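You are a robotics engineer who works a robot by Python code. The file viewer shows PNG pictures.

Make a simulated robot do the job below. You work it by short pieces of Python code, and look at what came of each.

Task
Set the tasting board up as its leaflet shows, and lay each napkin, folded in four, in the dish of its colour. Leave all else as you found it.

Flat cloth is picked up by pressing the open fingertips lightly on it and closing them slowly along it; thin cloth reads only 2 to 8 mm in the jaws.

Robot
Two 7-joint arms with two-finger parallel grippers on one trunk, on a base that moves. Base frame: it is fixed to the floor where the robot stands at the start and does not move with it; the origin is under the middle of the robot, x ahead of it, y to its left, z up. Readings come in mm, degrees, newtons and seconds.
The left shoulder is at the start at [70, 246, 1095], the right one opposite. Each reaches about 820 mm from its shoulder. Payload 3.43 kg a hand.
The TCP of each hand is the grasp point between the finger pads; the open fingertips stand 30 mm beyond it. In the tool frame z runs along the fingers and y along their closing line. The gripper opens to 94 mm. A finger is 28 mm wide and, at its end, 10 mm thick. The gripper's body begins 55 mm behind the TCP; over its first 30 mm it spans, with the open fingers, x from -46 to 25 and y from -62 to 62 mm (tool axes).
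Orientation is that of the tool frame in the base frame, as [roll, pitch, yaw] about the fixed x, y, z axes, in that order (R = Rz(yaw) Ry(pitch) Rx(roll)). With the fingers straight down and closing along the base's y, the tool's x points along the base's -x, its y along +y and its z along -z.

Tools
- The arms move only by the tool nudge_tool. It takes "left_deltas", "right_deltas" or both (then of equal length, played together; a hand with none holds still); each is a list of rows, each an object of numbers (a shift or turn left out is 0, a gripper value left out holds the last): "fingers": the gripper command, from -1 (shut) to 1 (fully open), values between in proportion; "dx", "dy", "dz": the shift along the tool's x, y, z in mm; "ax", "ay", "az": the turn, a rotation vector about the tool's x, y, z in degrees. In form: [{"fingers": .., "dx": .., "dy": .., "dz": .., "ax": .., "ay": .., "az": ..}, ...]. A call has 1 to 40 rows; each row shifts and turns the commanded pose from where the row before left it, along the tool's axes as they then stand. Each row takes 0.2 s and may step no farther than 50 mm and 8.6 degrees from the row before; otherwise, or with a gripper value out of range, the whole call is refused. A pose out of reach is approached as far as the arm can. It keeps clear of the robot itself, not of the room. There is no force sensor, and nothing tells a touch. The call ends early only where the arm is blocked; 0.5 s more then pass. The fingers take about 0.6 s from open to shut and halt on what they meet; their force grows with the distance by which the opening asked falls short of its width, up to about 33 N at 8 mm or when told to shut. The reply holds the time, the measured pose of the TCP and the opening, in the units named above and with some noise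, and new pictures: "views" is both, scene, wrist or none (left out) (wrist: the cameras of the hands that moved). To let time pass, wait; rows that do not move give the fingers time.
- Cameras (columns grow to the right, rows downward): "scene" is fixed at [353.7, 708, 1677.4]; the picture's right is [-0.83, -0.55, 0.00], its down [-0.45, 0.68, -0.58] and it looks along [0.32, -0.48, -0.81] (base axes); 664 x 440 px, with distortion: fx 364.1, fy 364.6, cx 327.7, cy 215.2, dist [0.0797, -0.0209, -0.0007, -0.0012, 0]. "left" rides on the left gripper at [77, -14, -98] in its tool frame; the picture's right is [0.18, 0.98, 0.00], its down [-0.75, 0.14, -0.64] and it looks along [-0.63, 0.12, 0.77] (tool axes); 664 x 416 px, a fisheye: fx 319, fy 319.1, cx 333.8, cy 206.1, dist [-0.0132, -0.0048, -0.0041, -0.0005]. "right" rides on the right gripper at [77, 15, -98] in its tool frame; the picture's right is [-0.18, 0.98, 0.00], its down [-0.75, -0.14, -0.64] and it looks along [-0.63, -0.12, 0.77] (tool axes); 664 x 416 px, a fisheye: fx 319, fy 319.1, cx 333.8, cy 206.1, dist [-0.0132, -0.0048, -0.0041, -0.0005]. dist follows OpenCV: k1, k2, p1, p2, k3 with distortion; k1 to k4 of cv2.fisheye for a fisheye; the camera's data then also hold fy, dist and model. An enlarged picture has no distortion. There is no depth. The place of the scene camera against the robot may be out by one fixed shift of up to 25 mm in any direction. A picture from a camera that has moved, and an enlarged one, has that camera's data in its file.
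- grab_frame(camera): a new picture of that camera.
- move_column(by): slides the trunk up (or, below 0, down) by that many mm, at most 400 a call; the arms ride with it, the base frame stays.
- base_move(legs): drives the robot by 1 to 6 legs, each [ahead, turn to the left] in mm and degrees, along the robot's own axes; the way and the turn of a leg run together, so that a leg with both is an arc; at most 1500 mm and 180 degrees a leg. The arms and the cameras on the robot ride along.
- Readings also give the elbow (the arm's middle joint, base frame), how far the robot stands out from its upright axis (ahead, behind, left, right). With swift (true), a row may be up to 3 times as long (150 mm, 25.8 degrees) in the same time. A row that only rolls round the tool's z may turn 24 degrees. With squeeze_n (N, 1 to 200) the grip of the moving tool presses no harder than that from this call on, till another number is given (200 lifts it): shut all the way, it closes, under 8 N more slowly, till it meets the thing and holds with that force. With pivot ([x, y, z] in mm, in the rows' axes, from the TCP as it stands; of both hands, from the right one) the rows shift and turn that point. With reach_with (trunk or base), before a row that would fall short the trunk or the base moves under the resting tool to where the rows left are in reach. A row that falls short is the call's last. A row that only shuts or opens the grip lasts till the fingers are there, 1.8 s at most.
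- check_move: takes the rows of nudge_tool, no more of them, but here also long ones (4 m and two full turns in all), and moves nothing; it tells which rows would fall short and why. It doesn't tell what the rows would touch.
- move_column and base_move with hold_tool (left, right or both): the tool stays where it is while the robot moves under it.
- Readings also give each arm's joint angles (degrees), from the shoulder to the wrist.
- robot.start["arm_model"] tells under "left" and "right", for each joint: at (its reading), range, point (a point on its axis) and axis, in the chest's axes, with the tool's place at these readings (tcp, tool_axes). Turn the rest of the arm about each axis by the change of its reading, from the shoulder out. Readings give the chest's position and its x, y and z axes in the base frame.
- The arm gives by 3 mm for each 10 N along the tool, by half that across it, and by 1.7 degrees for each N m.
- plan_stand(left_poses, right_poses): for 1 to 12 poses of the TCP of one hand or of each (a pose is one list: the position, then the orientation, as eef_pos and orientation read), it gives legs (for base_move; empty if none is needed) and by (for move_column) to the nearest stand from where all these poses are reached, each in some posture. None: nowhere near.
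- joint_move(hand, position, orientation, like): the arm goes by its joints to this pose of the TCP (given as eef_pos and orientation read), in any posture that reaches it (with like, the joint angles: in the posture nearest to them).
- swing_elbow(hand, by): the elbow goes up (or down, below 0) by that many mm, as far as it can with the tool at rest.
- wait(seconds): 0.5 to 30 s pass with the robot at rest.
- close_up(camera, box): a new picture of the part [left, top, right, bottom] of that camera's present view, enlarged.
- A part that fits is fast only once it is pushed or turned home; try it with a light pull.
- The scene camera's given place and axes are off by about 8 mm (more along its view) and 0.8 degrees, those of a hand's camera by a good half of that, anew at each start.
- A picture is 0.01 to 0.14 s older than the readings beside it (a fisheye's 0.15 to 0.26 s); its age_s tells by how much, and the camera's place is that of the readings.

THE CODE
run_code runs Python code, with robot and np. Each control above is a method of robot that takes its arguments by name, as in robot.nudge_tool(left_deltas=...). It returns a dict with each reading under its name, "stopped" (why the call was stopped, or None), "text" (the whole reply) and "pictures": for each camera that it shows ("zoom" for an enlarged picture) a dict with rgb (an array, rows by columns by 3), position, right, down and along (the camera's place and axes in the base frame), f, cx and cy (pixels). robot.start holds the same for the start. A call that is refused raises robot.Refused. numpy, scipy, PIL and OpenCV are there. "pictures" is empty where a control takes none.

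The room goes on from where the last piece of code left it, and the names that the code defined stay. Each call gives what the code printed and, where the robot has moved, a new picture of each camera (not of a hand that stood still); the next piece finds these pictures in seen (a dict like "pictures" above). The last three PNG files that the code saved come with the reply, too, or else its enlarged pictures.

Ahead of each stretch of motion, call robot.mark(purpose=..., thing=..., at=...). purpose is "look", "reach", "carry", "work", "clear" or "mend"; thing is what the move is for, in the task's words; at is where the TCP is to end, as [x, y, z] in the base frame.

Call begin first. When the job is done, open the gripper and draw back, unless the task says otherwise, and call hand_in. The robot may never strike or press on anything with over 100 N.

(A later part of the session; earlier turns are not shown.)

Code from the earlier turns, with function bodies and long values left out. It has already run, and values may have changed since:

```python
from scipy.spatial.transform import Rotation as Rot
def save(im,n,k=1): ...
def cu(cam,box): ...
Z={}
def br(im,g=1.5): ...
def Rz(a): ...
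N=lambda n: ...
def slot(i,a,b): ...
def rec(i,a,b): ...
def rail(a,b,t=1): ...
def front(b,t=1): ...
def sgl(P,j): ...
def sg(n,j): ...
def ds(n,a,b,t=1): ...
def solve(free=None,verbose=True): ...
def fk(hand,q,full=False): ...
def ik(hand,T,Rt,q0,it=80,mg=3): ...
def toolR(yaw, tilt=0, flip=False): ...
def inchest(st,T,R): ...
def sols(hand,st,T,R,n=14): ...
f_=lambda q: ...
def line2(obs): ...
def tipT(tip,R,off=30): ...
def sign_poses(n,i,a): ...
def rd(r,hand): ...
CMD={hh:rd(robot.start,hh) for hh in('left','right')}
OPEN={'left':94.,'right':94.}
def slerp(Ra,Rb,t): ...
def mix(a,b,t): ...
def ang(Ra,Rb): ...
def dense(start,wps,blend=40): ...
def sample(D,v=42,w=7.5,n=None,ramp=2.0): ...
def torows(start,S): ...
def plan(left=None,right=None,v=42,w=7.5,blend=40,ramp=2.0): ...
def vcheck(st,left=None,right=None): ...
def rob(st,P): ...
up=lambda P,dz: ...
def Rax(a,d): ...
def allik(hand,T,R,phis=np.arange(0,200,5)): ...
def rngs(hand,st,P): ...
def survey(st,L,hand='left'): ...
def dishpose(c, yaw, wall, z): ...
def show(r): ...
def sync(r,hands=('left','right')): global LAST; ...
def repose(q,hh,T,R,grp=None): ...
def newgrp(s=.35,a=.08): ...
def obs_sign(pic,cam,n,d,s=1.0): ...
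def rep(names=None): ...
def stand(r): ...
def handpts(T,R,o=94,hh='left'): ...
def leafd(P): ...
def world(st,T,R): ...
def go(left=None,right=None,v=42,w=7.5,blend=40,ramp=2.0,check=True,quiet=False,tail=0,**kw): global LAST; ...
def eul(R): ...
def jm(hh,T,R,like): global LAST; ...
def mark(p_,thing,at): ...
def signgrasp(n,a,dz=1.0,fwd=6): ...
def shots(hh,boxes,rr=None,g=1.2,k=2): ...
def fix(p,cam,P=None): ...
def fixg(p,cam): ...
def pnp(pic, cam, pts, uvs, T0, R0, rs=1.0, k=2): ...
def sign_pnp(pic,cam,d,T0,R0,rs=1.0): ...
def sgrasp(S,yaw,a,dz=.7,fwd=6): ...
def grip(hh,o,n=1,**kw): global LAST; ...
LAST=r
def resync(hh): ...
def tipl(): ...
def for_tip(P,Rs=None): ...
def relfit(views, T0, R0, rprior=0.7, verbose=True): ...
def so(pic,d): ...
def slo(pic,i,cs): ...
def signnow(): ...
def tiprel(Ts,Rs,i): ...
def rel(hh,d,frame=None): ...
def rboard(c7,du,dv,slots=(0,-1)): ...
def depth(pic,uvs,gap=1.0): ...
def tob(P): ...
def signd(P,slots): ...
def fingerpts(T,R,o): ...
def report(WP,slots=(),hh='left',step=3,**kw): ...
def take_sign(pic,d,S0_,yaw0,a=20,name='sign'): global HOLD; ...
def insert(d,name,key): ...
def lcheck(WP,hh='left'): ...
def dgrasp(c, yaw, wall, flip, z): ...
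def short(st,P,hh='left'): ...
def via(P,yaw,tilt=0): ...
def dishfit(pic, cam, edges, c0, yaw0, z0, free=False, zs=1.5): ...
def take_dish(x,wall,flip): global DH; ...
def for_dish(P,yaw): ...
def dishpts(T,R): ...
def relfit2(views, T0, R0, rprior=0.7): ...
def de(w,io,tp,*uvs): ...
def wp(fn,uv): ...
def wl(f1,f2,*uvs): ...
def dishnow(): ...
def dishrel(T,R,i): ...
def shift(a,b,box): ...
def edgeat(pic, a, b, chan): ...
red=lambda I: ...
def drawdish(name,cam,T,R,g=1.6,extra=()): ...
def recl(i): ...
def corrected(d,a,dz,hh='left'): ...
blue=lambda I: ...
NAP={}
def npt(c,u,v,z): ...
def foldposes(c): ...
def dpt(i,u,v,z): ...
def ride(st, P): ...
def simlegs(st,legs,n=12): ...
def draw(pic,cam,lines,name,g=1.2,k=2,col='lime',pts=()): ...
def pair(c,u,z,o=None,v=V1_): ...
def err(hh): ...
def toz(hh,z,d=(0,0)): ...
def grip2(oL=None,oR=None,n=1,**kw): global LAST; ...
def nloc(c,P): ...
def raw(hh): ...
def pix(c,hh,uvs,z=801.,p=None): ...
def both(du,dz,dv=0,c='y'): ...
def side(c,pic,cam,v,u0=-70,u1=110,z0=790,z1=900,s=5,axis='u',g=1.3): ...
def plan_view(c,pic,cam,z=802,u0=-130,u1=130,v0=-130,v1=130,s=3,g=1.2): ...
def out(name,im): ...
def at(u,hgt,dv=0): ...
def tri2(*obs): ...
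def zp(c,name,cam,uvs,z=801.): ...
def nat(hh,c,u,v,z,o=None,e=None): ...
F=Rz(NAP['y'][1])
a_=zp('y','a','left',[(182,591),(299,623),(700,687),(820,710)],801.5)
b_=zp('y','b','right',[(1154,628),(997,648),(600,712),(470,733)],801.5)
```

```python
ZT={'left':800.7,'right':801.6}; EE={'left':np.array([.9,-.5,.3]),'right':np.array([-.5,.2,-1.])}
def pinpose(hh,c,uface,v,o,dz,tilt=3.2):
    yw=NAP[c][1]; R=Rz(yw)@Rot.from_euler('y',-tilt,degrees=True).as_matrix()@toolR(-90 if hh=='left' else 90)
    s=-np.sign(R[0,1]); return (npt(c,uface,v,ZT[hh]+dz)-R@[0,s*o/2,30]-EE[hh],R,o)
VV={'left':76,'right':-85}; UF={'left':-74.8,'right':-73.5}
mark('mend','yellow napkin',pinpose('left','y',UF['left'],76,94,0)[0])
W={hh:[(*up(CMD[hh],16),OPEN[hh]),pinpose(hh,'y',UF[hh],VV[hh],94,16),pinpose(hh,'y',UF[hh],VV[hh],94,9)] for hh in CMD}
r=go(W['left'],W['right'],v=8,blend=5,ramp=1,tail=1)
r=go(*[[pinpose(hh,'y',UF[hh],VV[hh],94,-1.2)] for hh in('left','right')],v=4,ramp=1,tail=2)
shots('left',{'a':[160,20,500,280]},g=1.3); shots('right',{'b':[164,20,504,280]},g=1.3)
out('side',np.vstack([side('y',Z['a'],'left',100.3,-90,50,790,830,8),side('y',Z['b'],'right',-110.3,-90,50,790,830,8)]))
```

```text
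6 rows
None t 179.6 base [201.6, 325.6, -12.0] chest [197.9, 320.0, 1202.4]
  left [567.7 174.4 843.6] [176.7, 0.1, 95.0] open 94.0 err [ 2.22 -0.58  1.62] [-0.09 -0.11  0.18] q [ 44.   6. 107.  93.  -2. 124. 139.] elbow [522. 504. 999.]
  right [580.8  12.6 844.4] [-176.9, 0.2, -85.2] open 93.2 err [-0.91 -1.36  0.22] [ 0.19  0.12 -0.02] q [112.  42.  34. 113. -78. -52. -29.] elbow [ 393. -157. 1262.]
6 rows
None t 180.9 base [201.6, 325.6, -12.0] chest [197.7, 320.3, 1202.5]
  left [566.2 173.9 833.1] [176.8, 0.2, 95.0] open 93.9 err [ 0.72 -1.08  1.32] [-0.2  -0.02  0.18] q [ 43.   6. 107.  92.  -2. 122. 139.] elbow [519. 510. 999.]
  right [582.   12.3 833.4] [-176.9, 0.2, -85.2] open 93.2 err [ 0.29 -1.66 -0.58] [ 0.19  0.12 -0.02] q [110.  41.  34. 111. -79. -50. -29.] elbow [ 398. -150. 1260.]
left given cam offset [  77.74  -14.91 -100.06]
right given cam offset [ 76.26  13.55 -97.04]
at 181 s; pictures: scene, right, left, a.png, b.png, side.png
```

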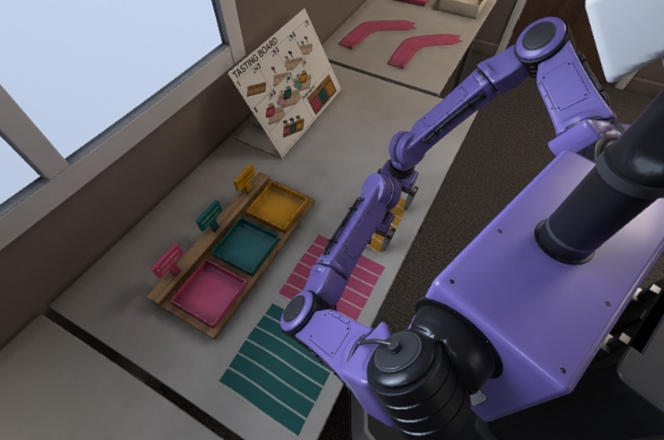

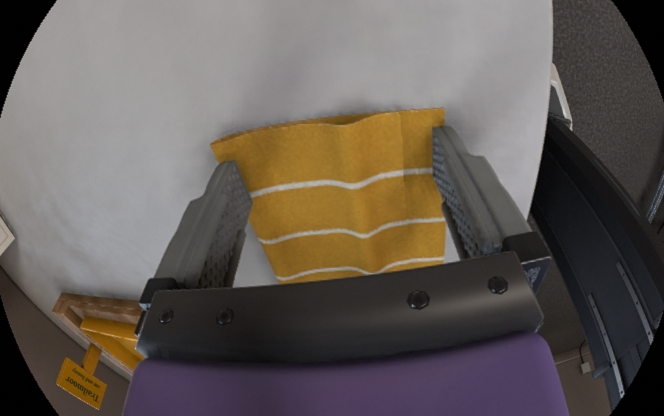

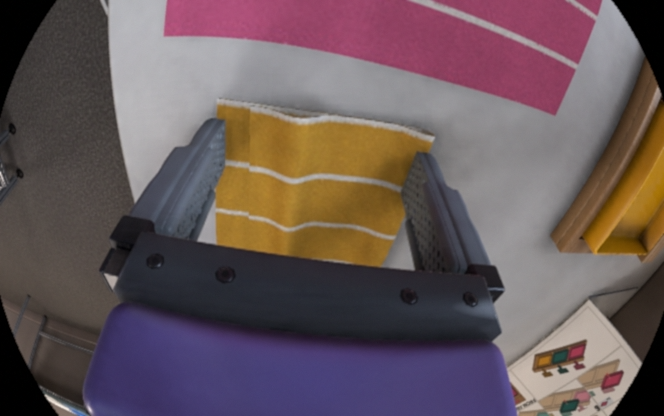

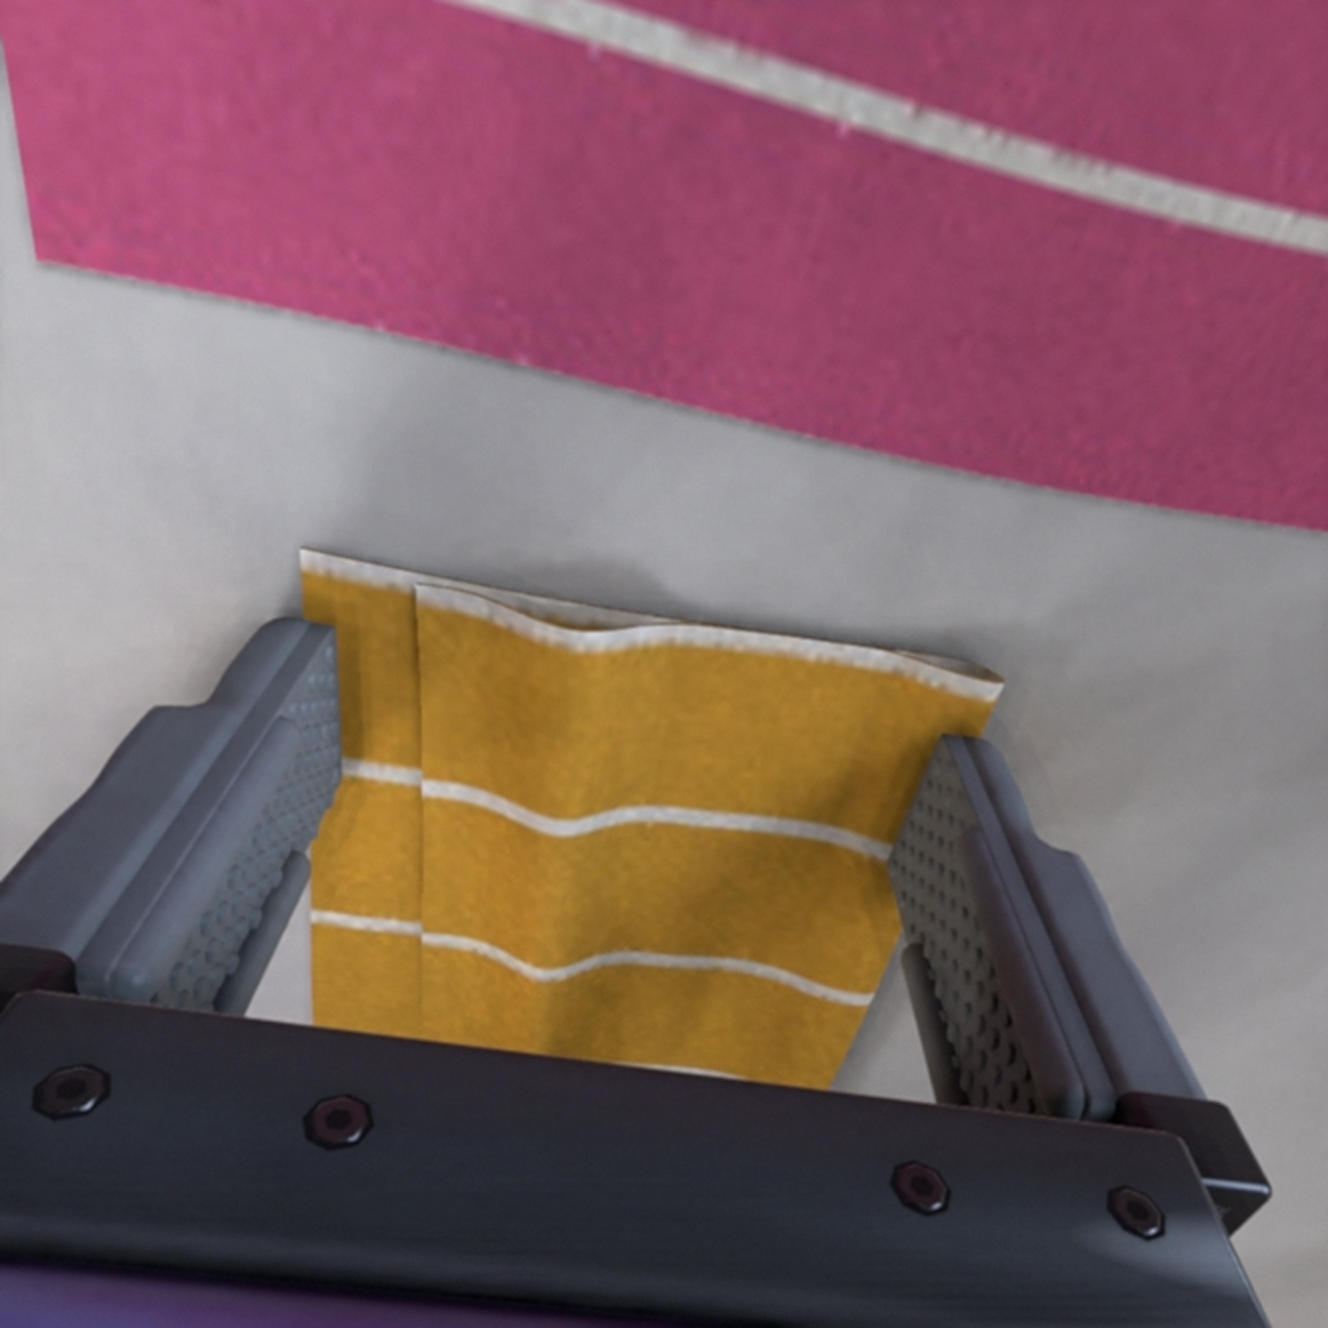

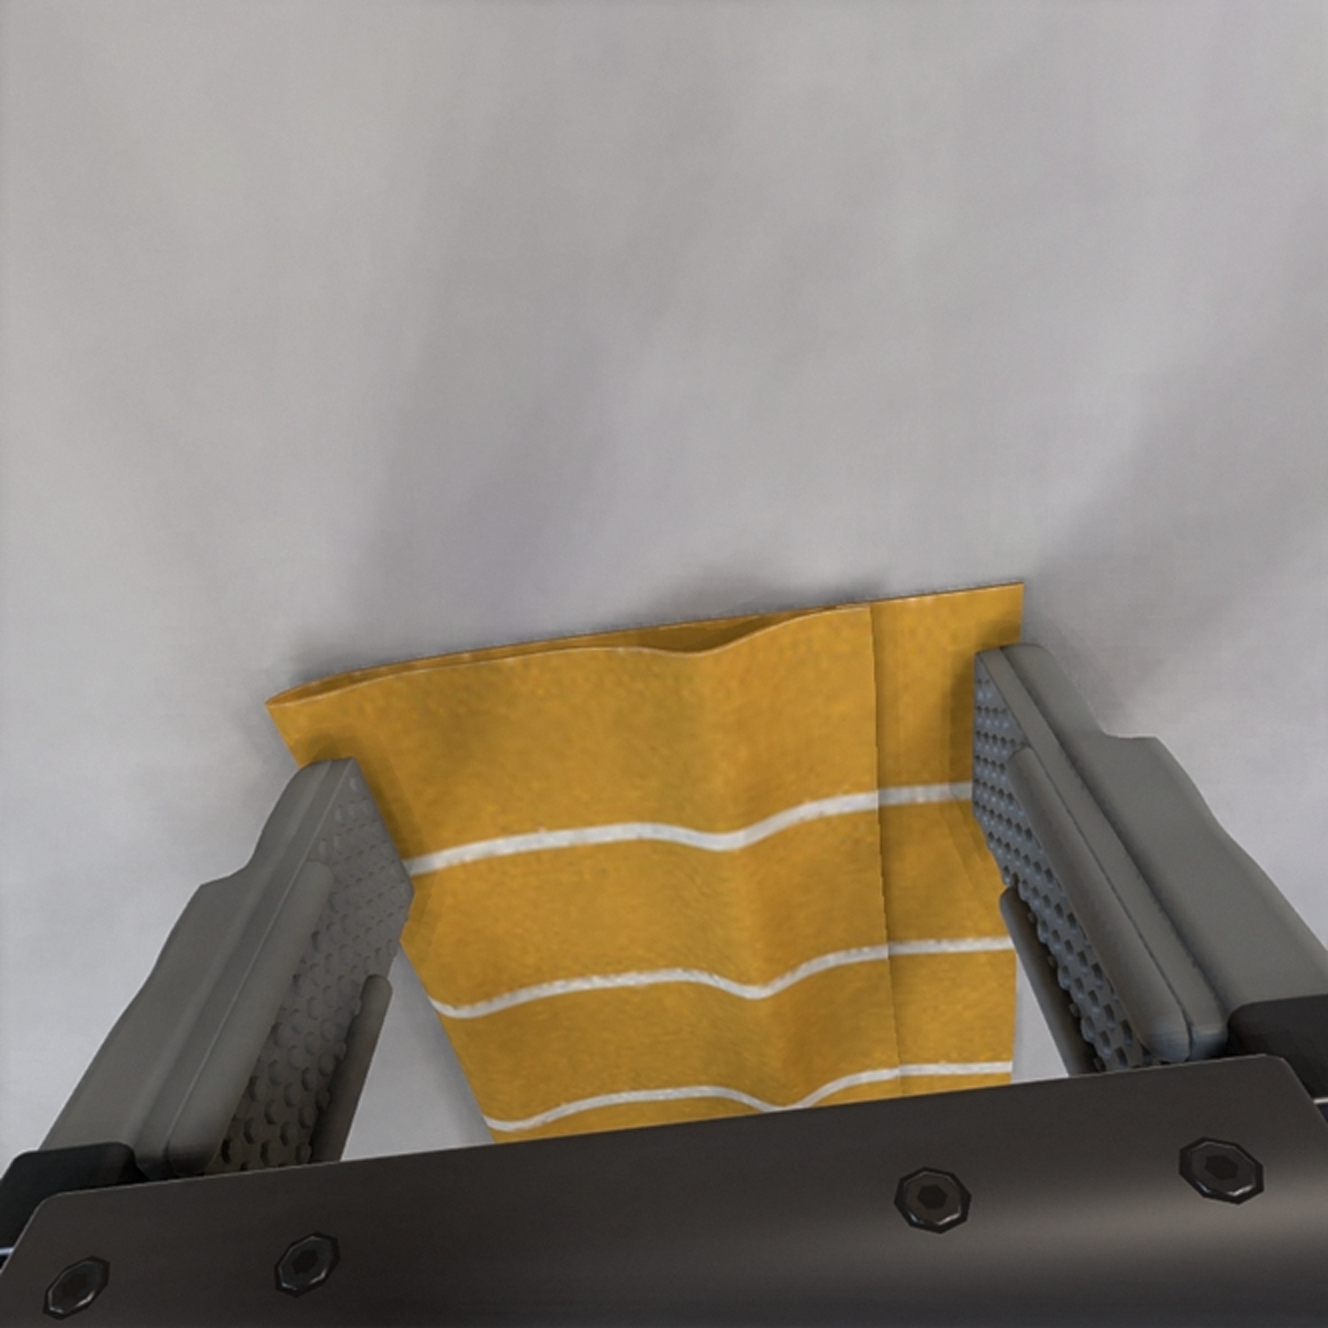

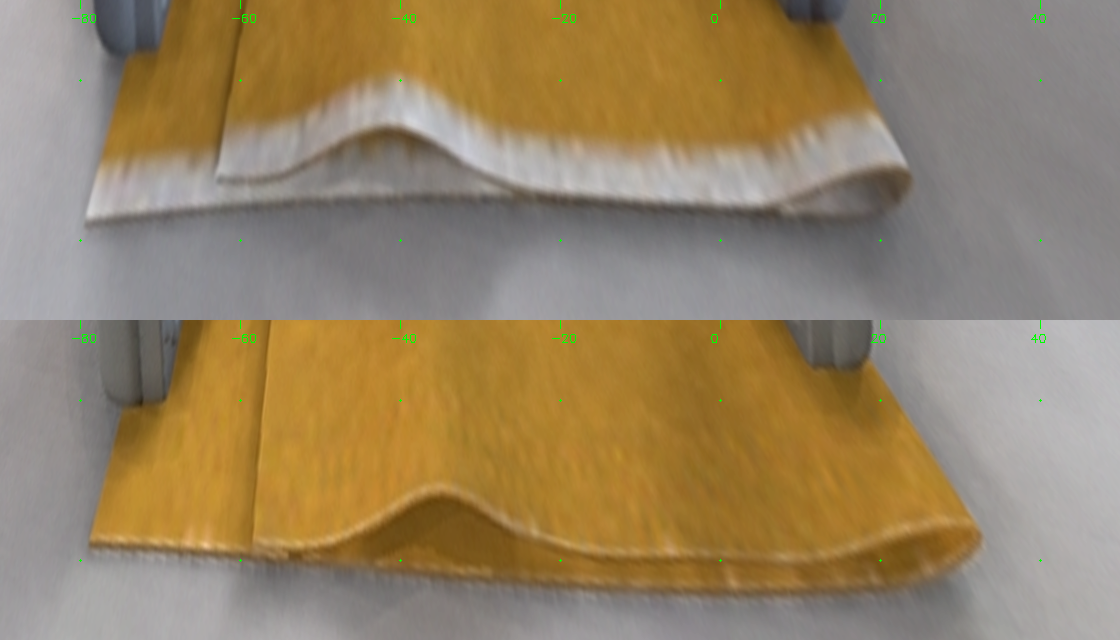

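```python
OO={'left':74,'right':70}
r=go(*[[pinpose(hh,'y',UF[hh],VV[hh],OO[hh],-1.2)] for hh in('left','right')],v=2.5,ramp=1,tail=2)
shots('left',{'a':[160,20,500,280]},g=1.3); shots('right',{'b':[164,20,504,280]},g=1.3)
out('side',np.vstack([side('y',Z['a'],'left',100.3,-90,50,790,830,8),side('y',Z['b'],'right',-110.3,-90,50,790,830,8)]))
```

```text
8 rows
None t 182.9 base [201.6, 325.6, -12.0] chest [197.4, 320.5, 1202.5]
  left [555.5 174.5 832.3] [177.0, 0.0, 95.1] open 73.1 err [-0.03  0.36  1.08] [-0.02  0.2   0.28] q [ 43.   6. 106.  93.  -3. 123. 140.] elbow [515. 508. 992.]
  right [570.3  13.  832.4] [-177.1, 0.1, -85.2] open 69.2 err [ 0.53  0.05 -0.91] [ 0.07  0.31 -0.02] q [111.  42.  32. 114. -81. -50. -27.] elbow [ 391. -157. 1261.]
left given cam offset [ 77.38 -14.7  -99.71]
right given cam offset [ 77.73  15.07 -97.52]
at 183 s; pictures: scene, right, left, a.png, b.png, side.png
```

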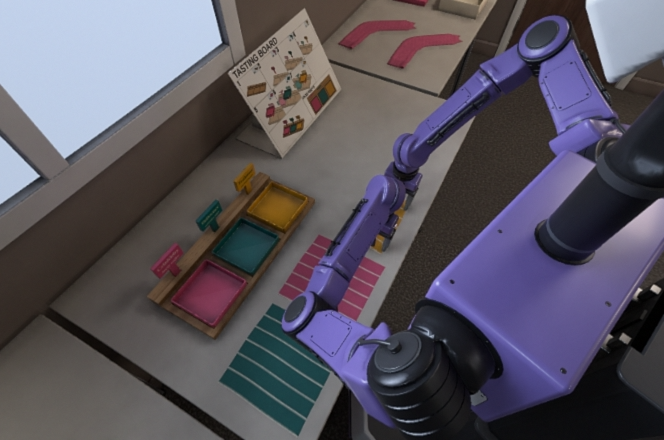

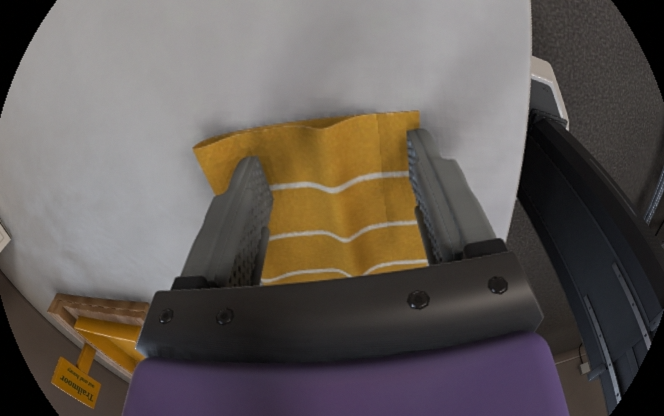

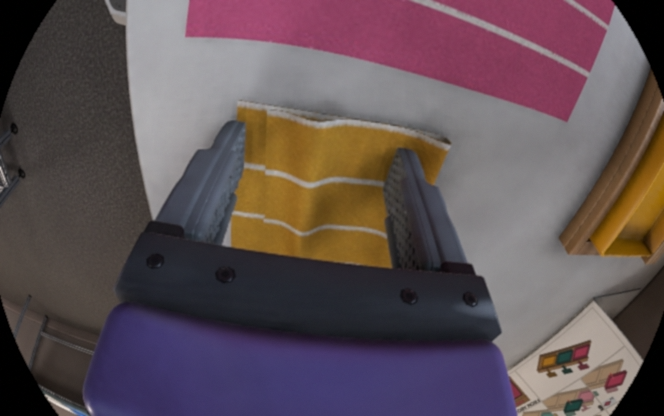

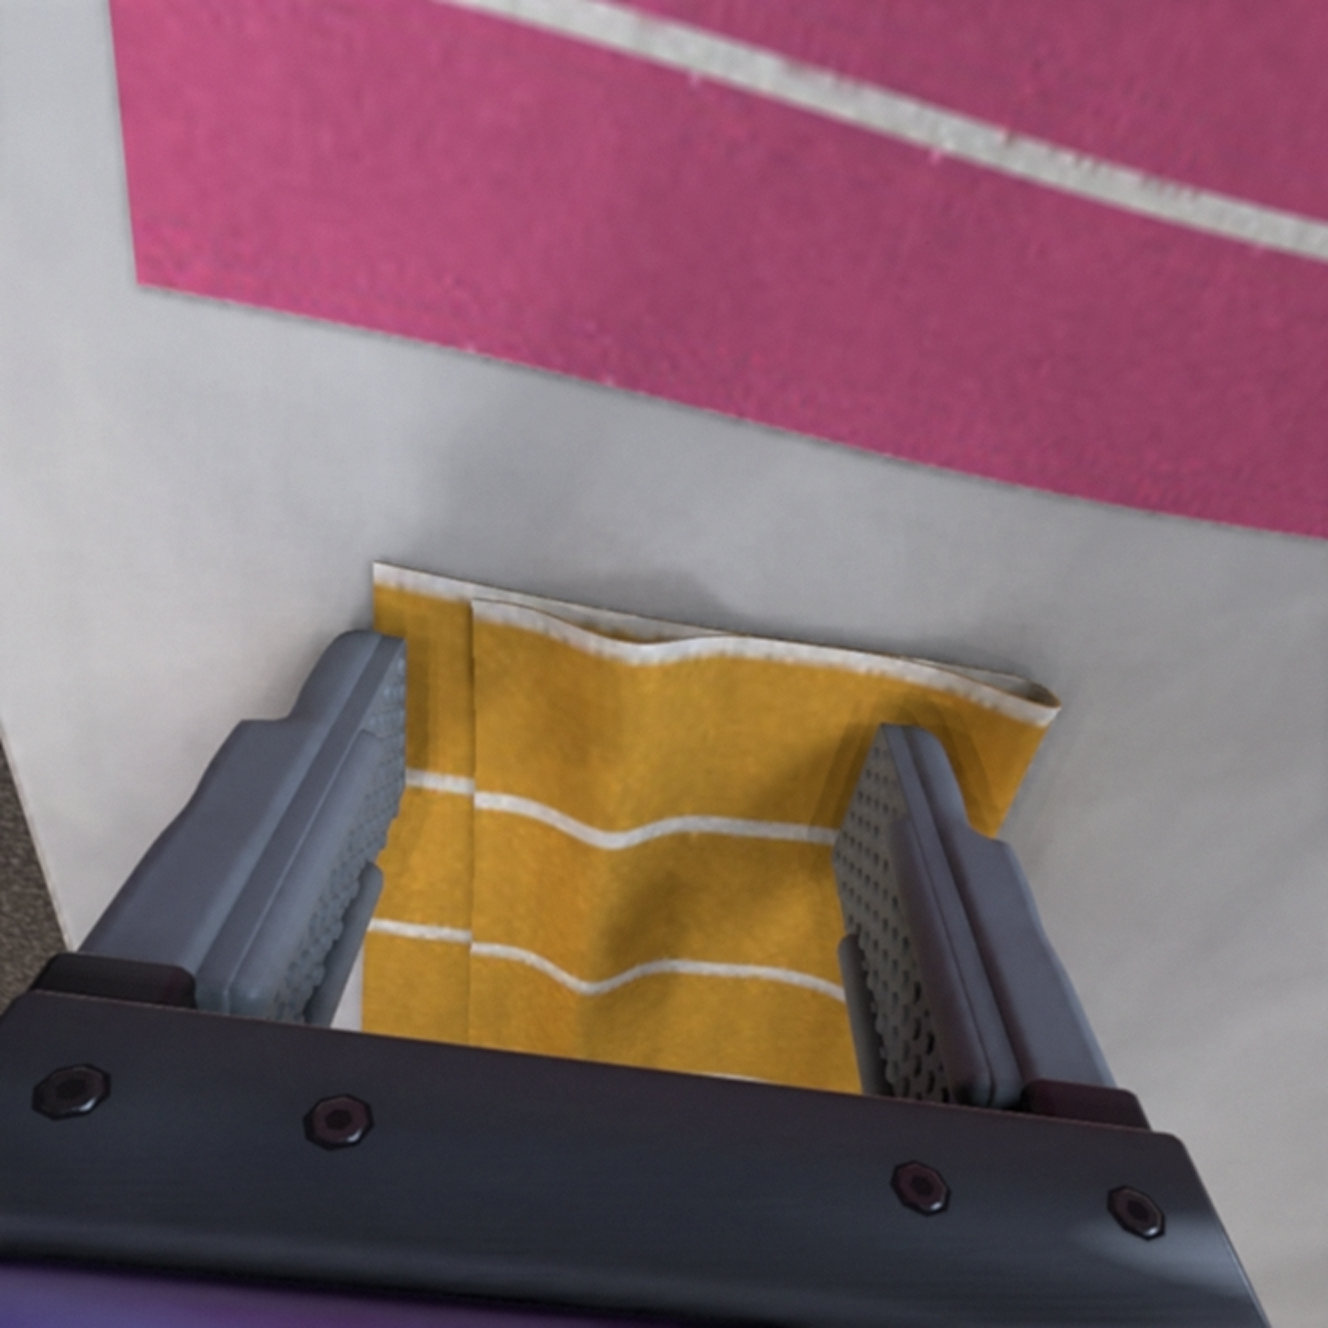

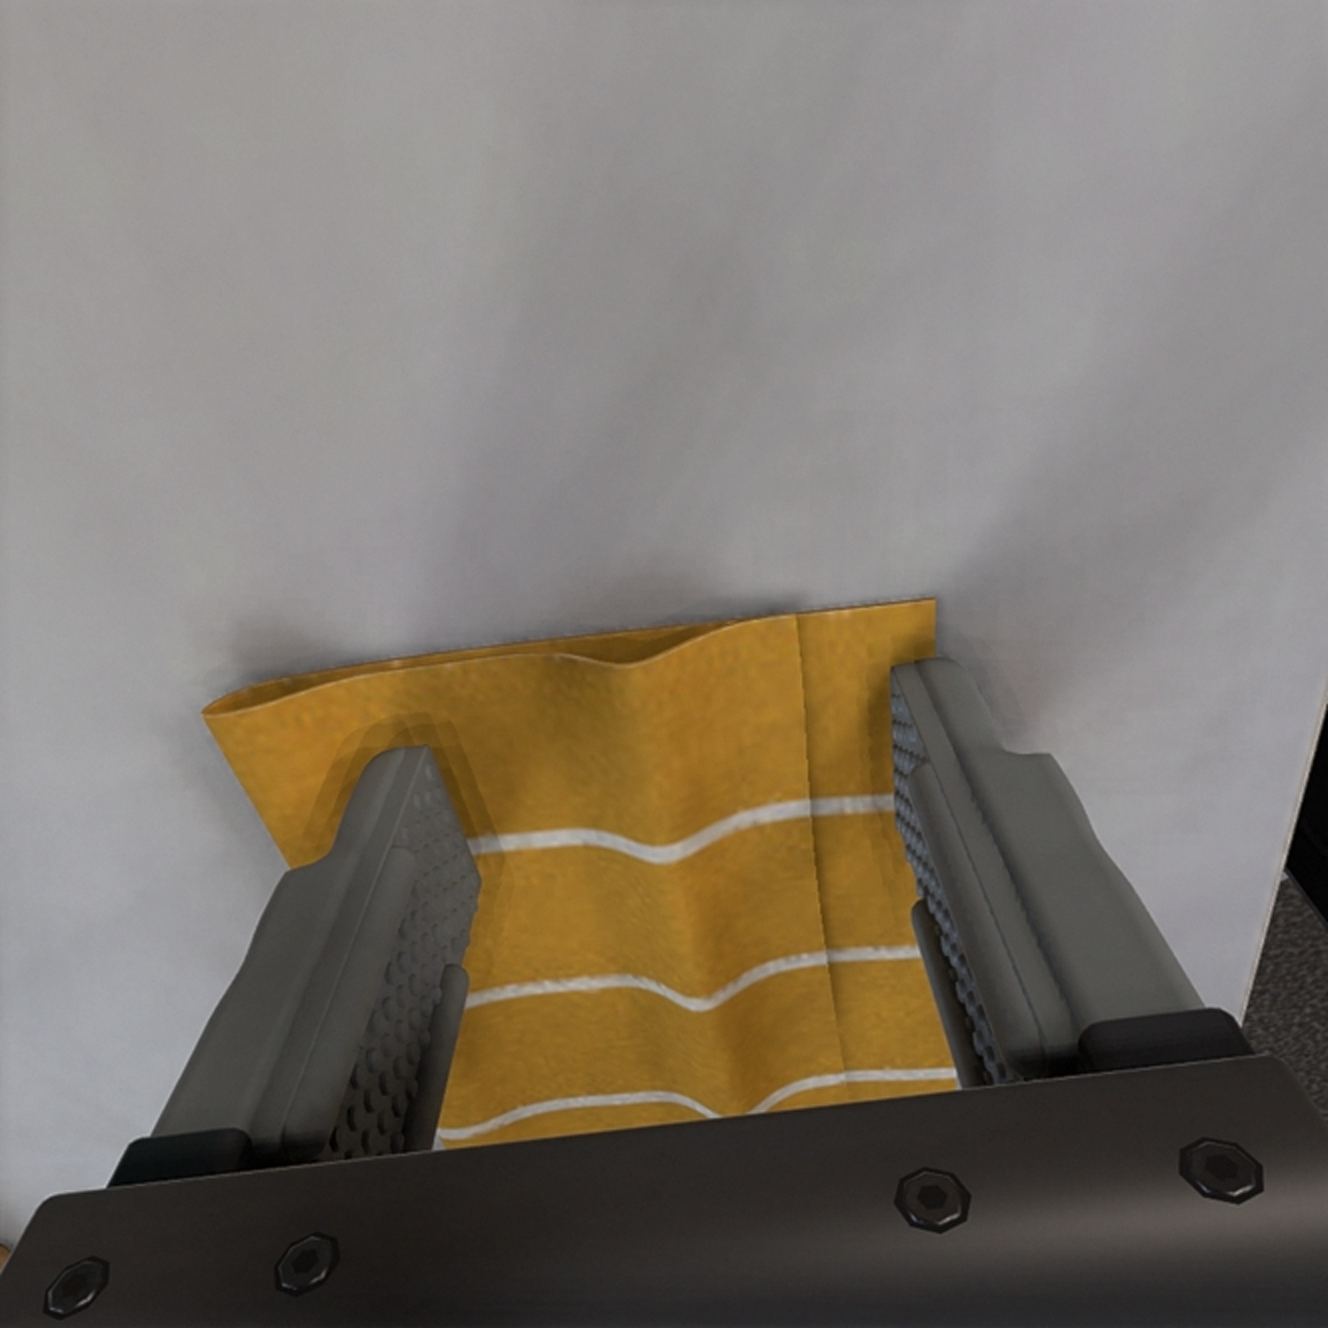

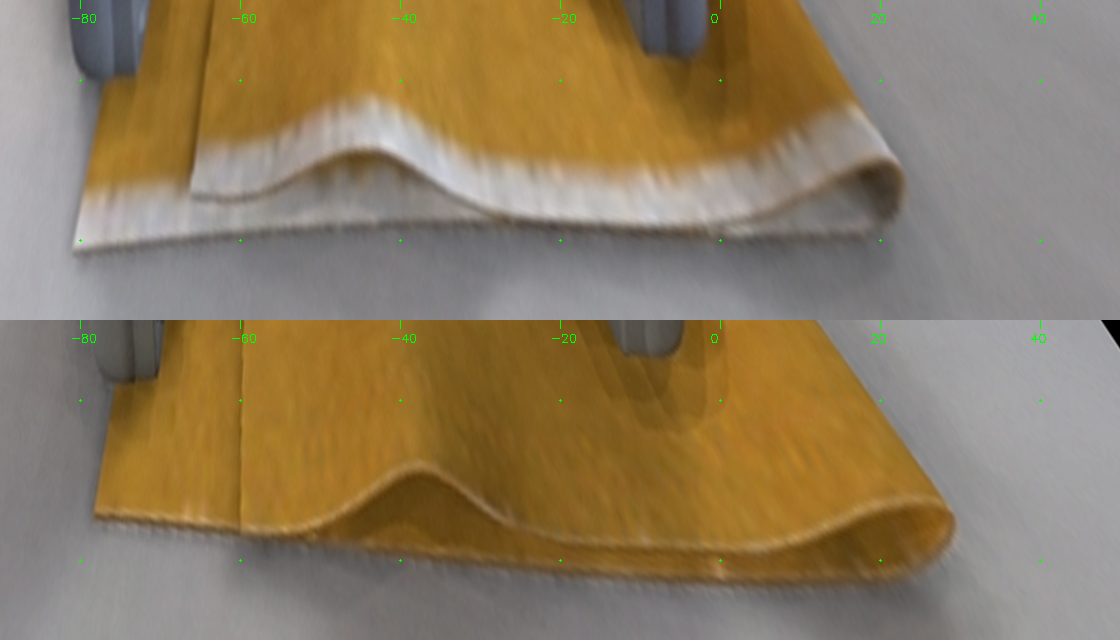

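```python
r=go(*[[pinpose(hh,'y',UF[hh],VV[hh],44,-1.2,4.0),pinpose(hh,'y',UF[hh],VV[hh],22,-1.0,5.5)] for hh in('left','right')],v=3.5,blend=2,ramp=1,tail=2)
shots('left',{'a':[200,20,540,280]},g=1.3); shots('right',{'b':[124,20,464,280]},g=1.3)
out('side',np.vstack([side('y',Z['a'],'left',100.3,-90,50,790,830,8),side('y',Z['b'],'right',-110.3,-90,50,790,830,8)]))
```

```text
11 rows
None t 185.4 base [201.6, 325.6, -12.0] chest [198.2, 322.4, 1202.2]
  left [529.6 171.1 832.9] [174.7, -0.1, 94.6] open 21.3 err [ 1.16 -0.75  2.58] [ 0.08  0.21 -0.22] q [ 42.   5. 102.  96.  -6. 124. 144.] elbow [512. 502. 989.]
  right [544.1  11.7 832.9] [-174.7, -0.1, -85.2] open 20.9 err [-0.57  0.87  0.38] [-0.12  0.19 -0.02] q [113.  46.  30. 120. -92. -49. -21.] elbow [ 374. -168. 1263.]
left given cam offset [ 76.62 -16.02 -98.47]
right given cam offset [ 77.77  13.37 -98.02]
at 185 s; pictures: scene, right, left, a.png, b.png, side.png
```

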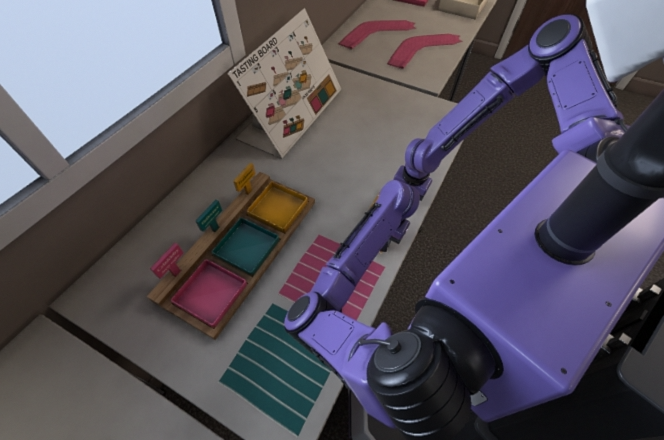

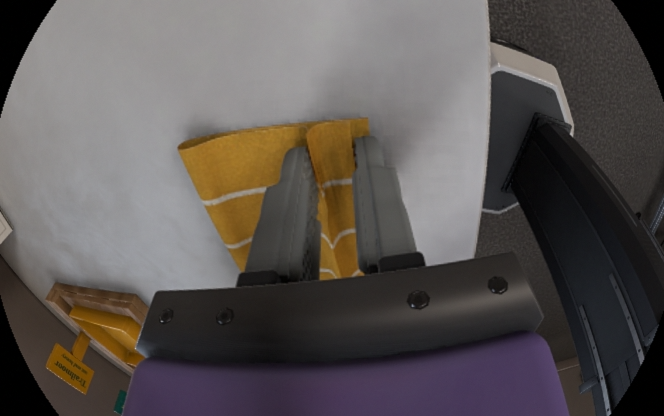

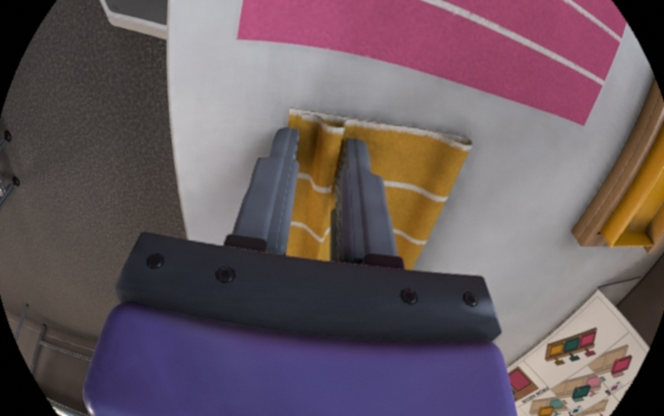

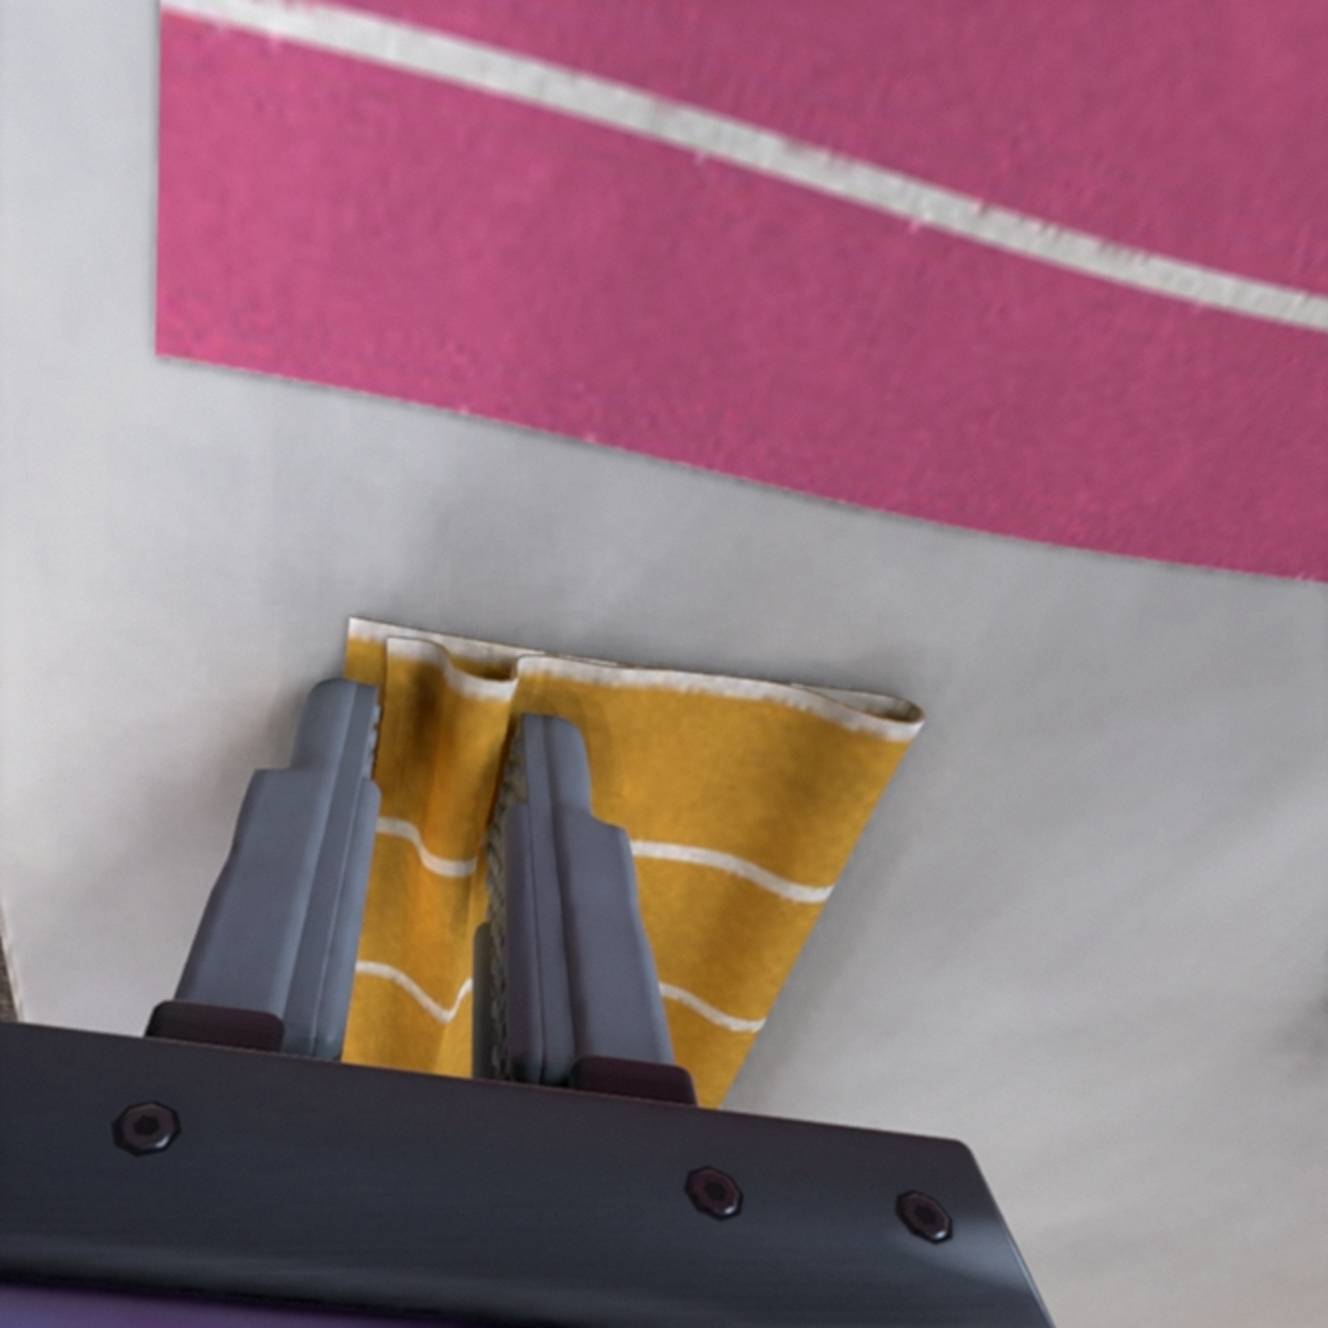

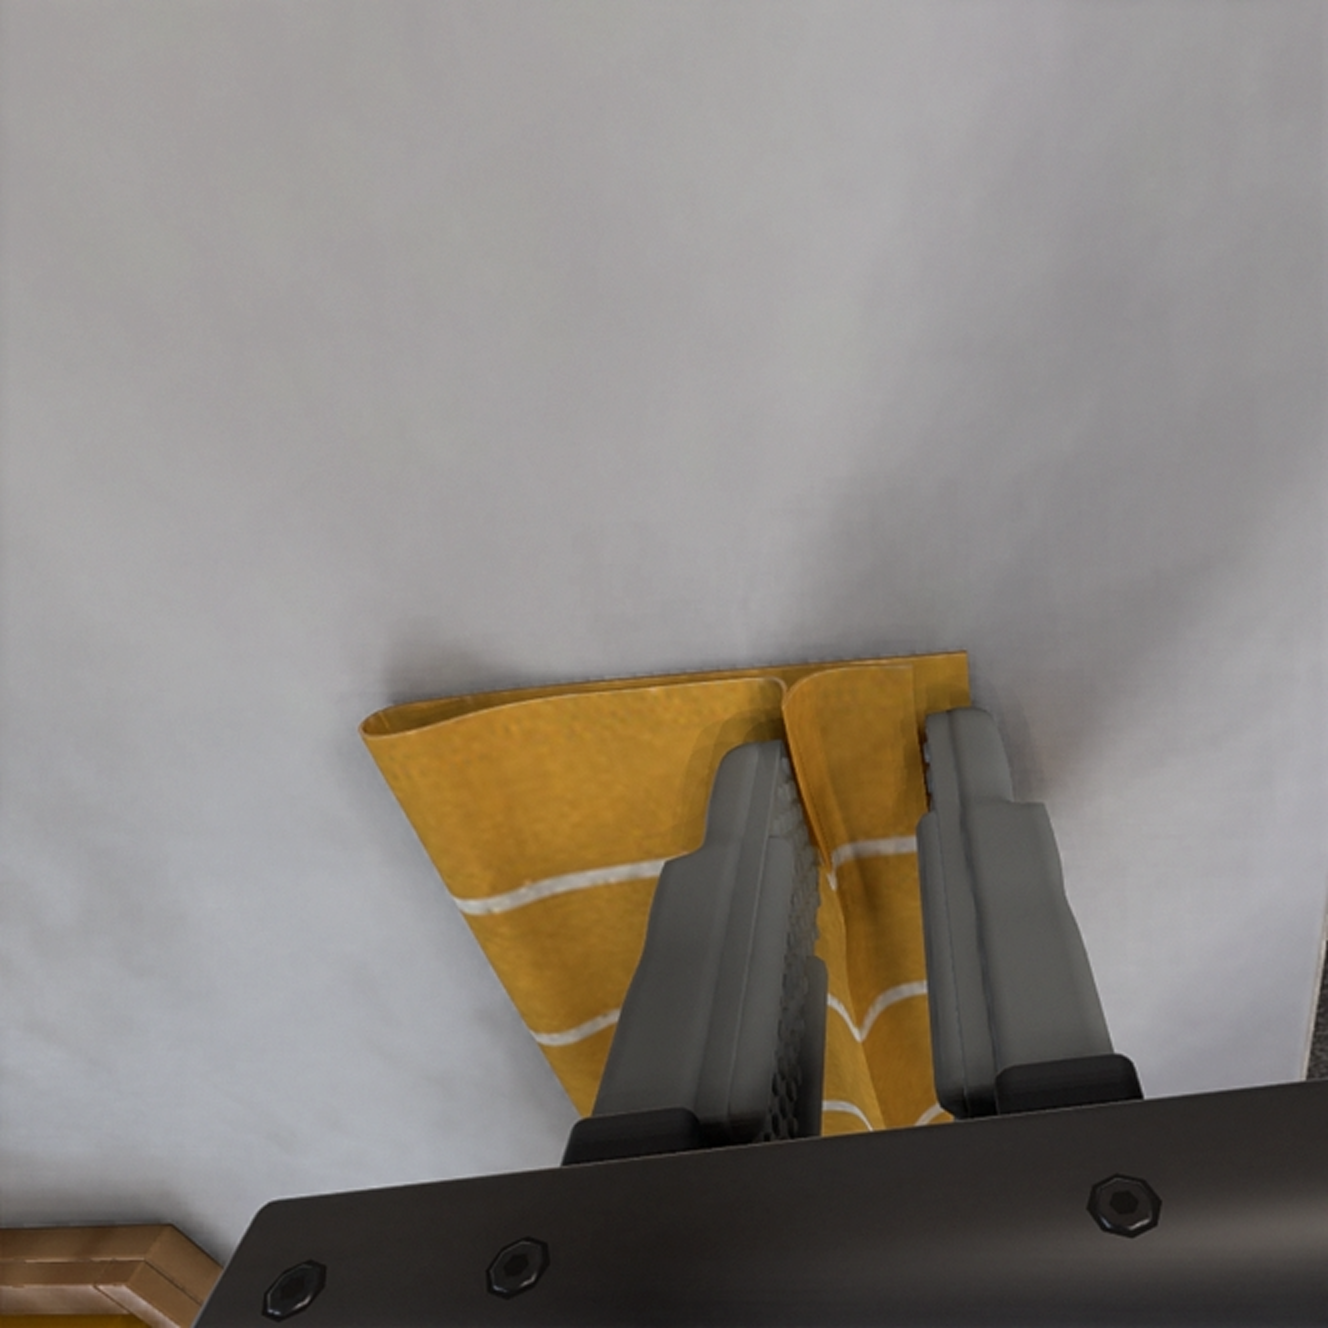

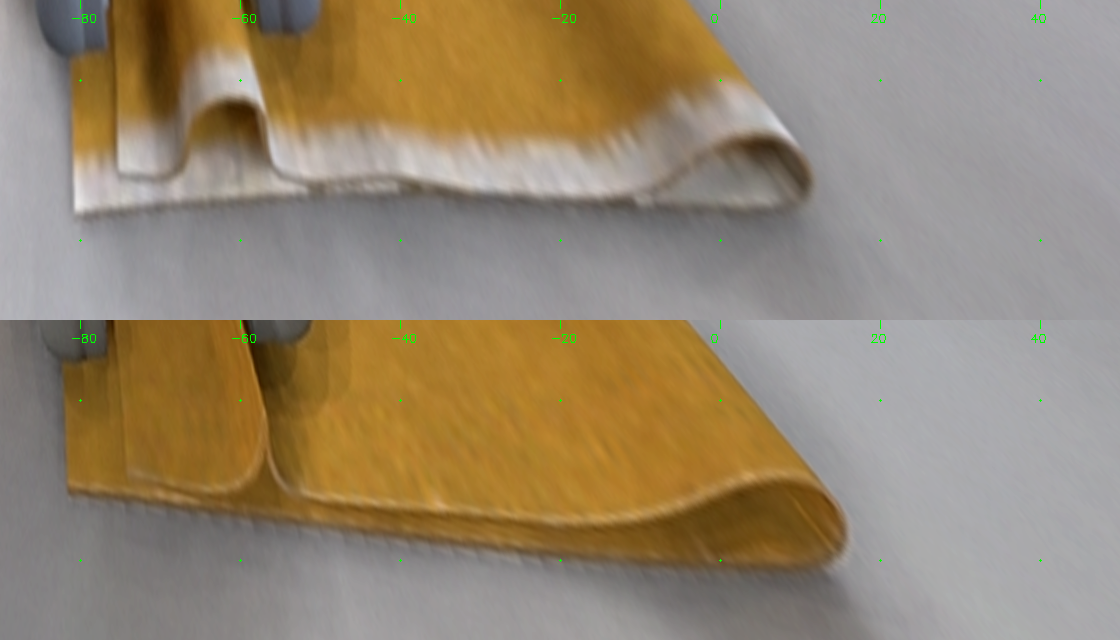

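```python
EE={'left':np.array([1.,-.5,1.]),'right':np.array([-.3,.5,-.5])}
U2={'left':-69.5,'right':-68}
W={hh:[(*up(CMD[hh],6),22),pinpose(hh,'y',U2[hh],VV[hh],17,7,0),pinpose(hh,'y',U2[hh],VV[hh],17,-.3,0)] for hh in CMD}
r=go(W['left'],W['right'],v=4,w=2.5,blend=2,ramp=1,tail=1)
shots('left',{'a':[200,20,540,280]},g=1.3); shots('right',{'b':[124,20,464,280]},g=1.3)
out('side',np.vstack([side('y',Z['a'],'left',100.3,-90,50,790,830,8),side('y',Z['b'],'right',-110.3,-90,50,790,830,8)]))
```

```text
7 rows
None t 187.2 base [201.6, 325.6, -12.0] chest [197.5, 322.4, 1201.0]
  left [535.2 171.2 830.8] [179.9, 0.2, 94.8] open 16.8 err [ 1.16 -1.14  1.4 ] [-0.19 -0.12 -0.02] q [ 41.   5. 106.  94.  -2. 123. 141.] elbow [511. 503. 988.]
  right [549.3  10.7 831.6] [-179.9, 0.0, -85.3] open 16.5 err [-1.07 -0.33 -0.2 ] [ 0.01 -0.1  -0.12] q [112.  42.  31. 116. -80. -51. -27.] elbow [ 390. -158. 1265.]
left given cam offset [ 76.61 -16.35 -98.5 ]
right given cam offset [ 77.24  14.71 -97.33]
at 187 s; pictures: scene, right, left, a.png, b.png, side.png
```

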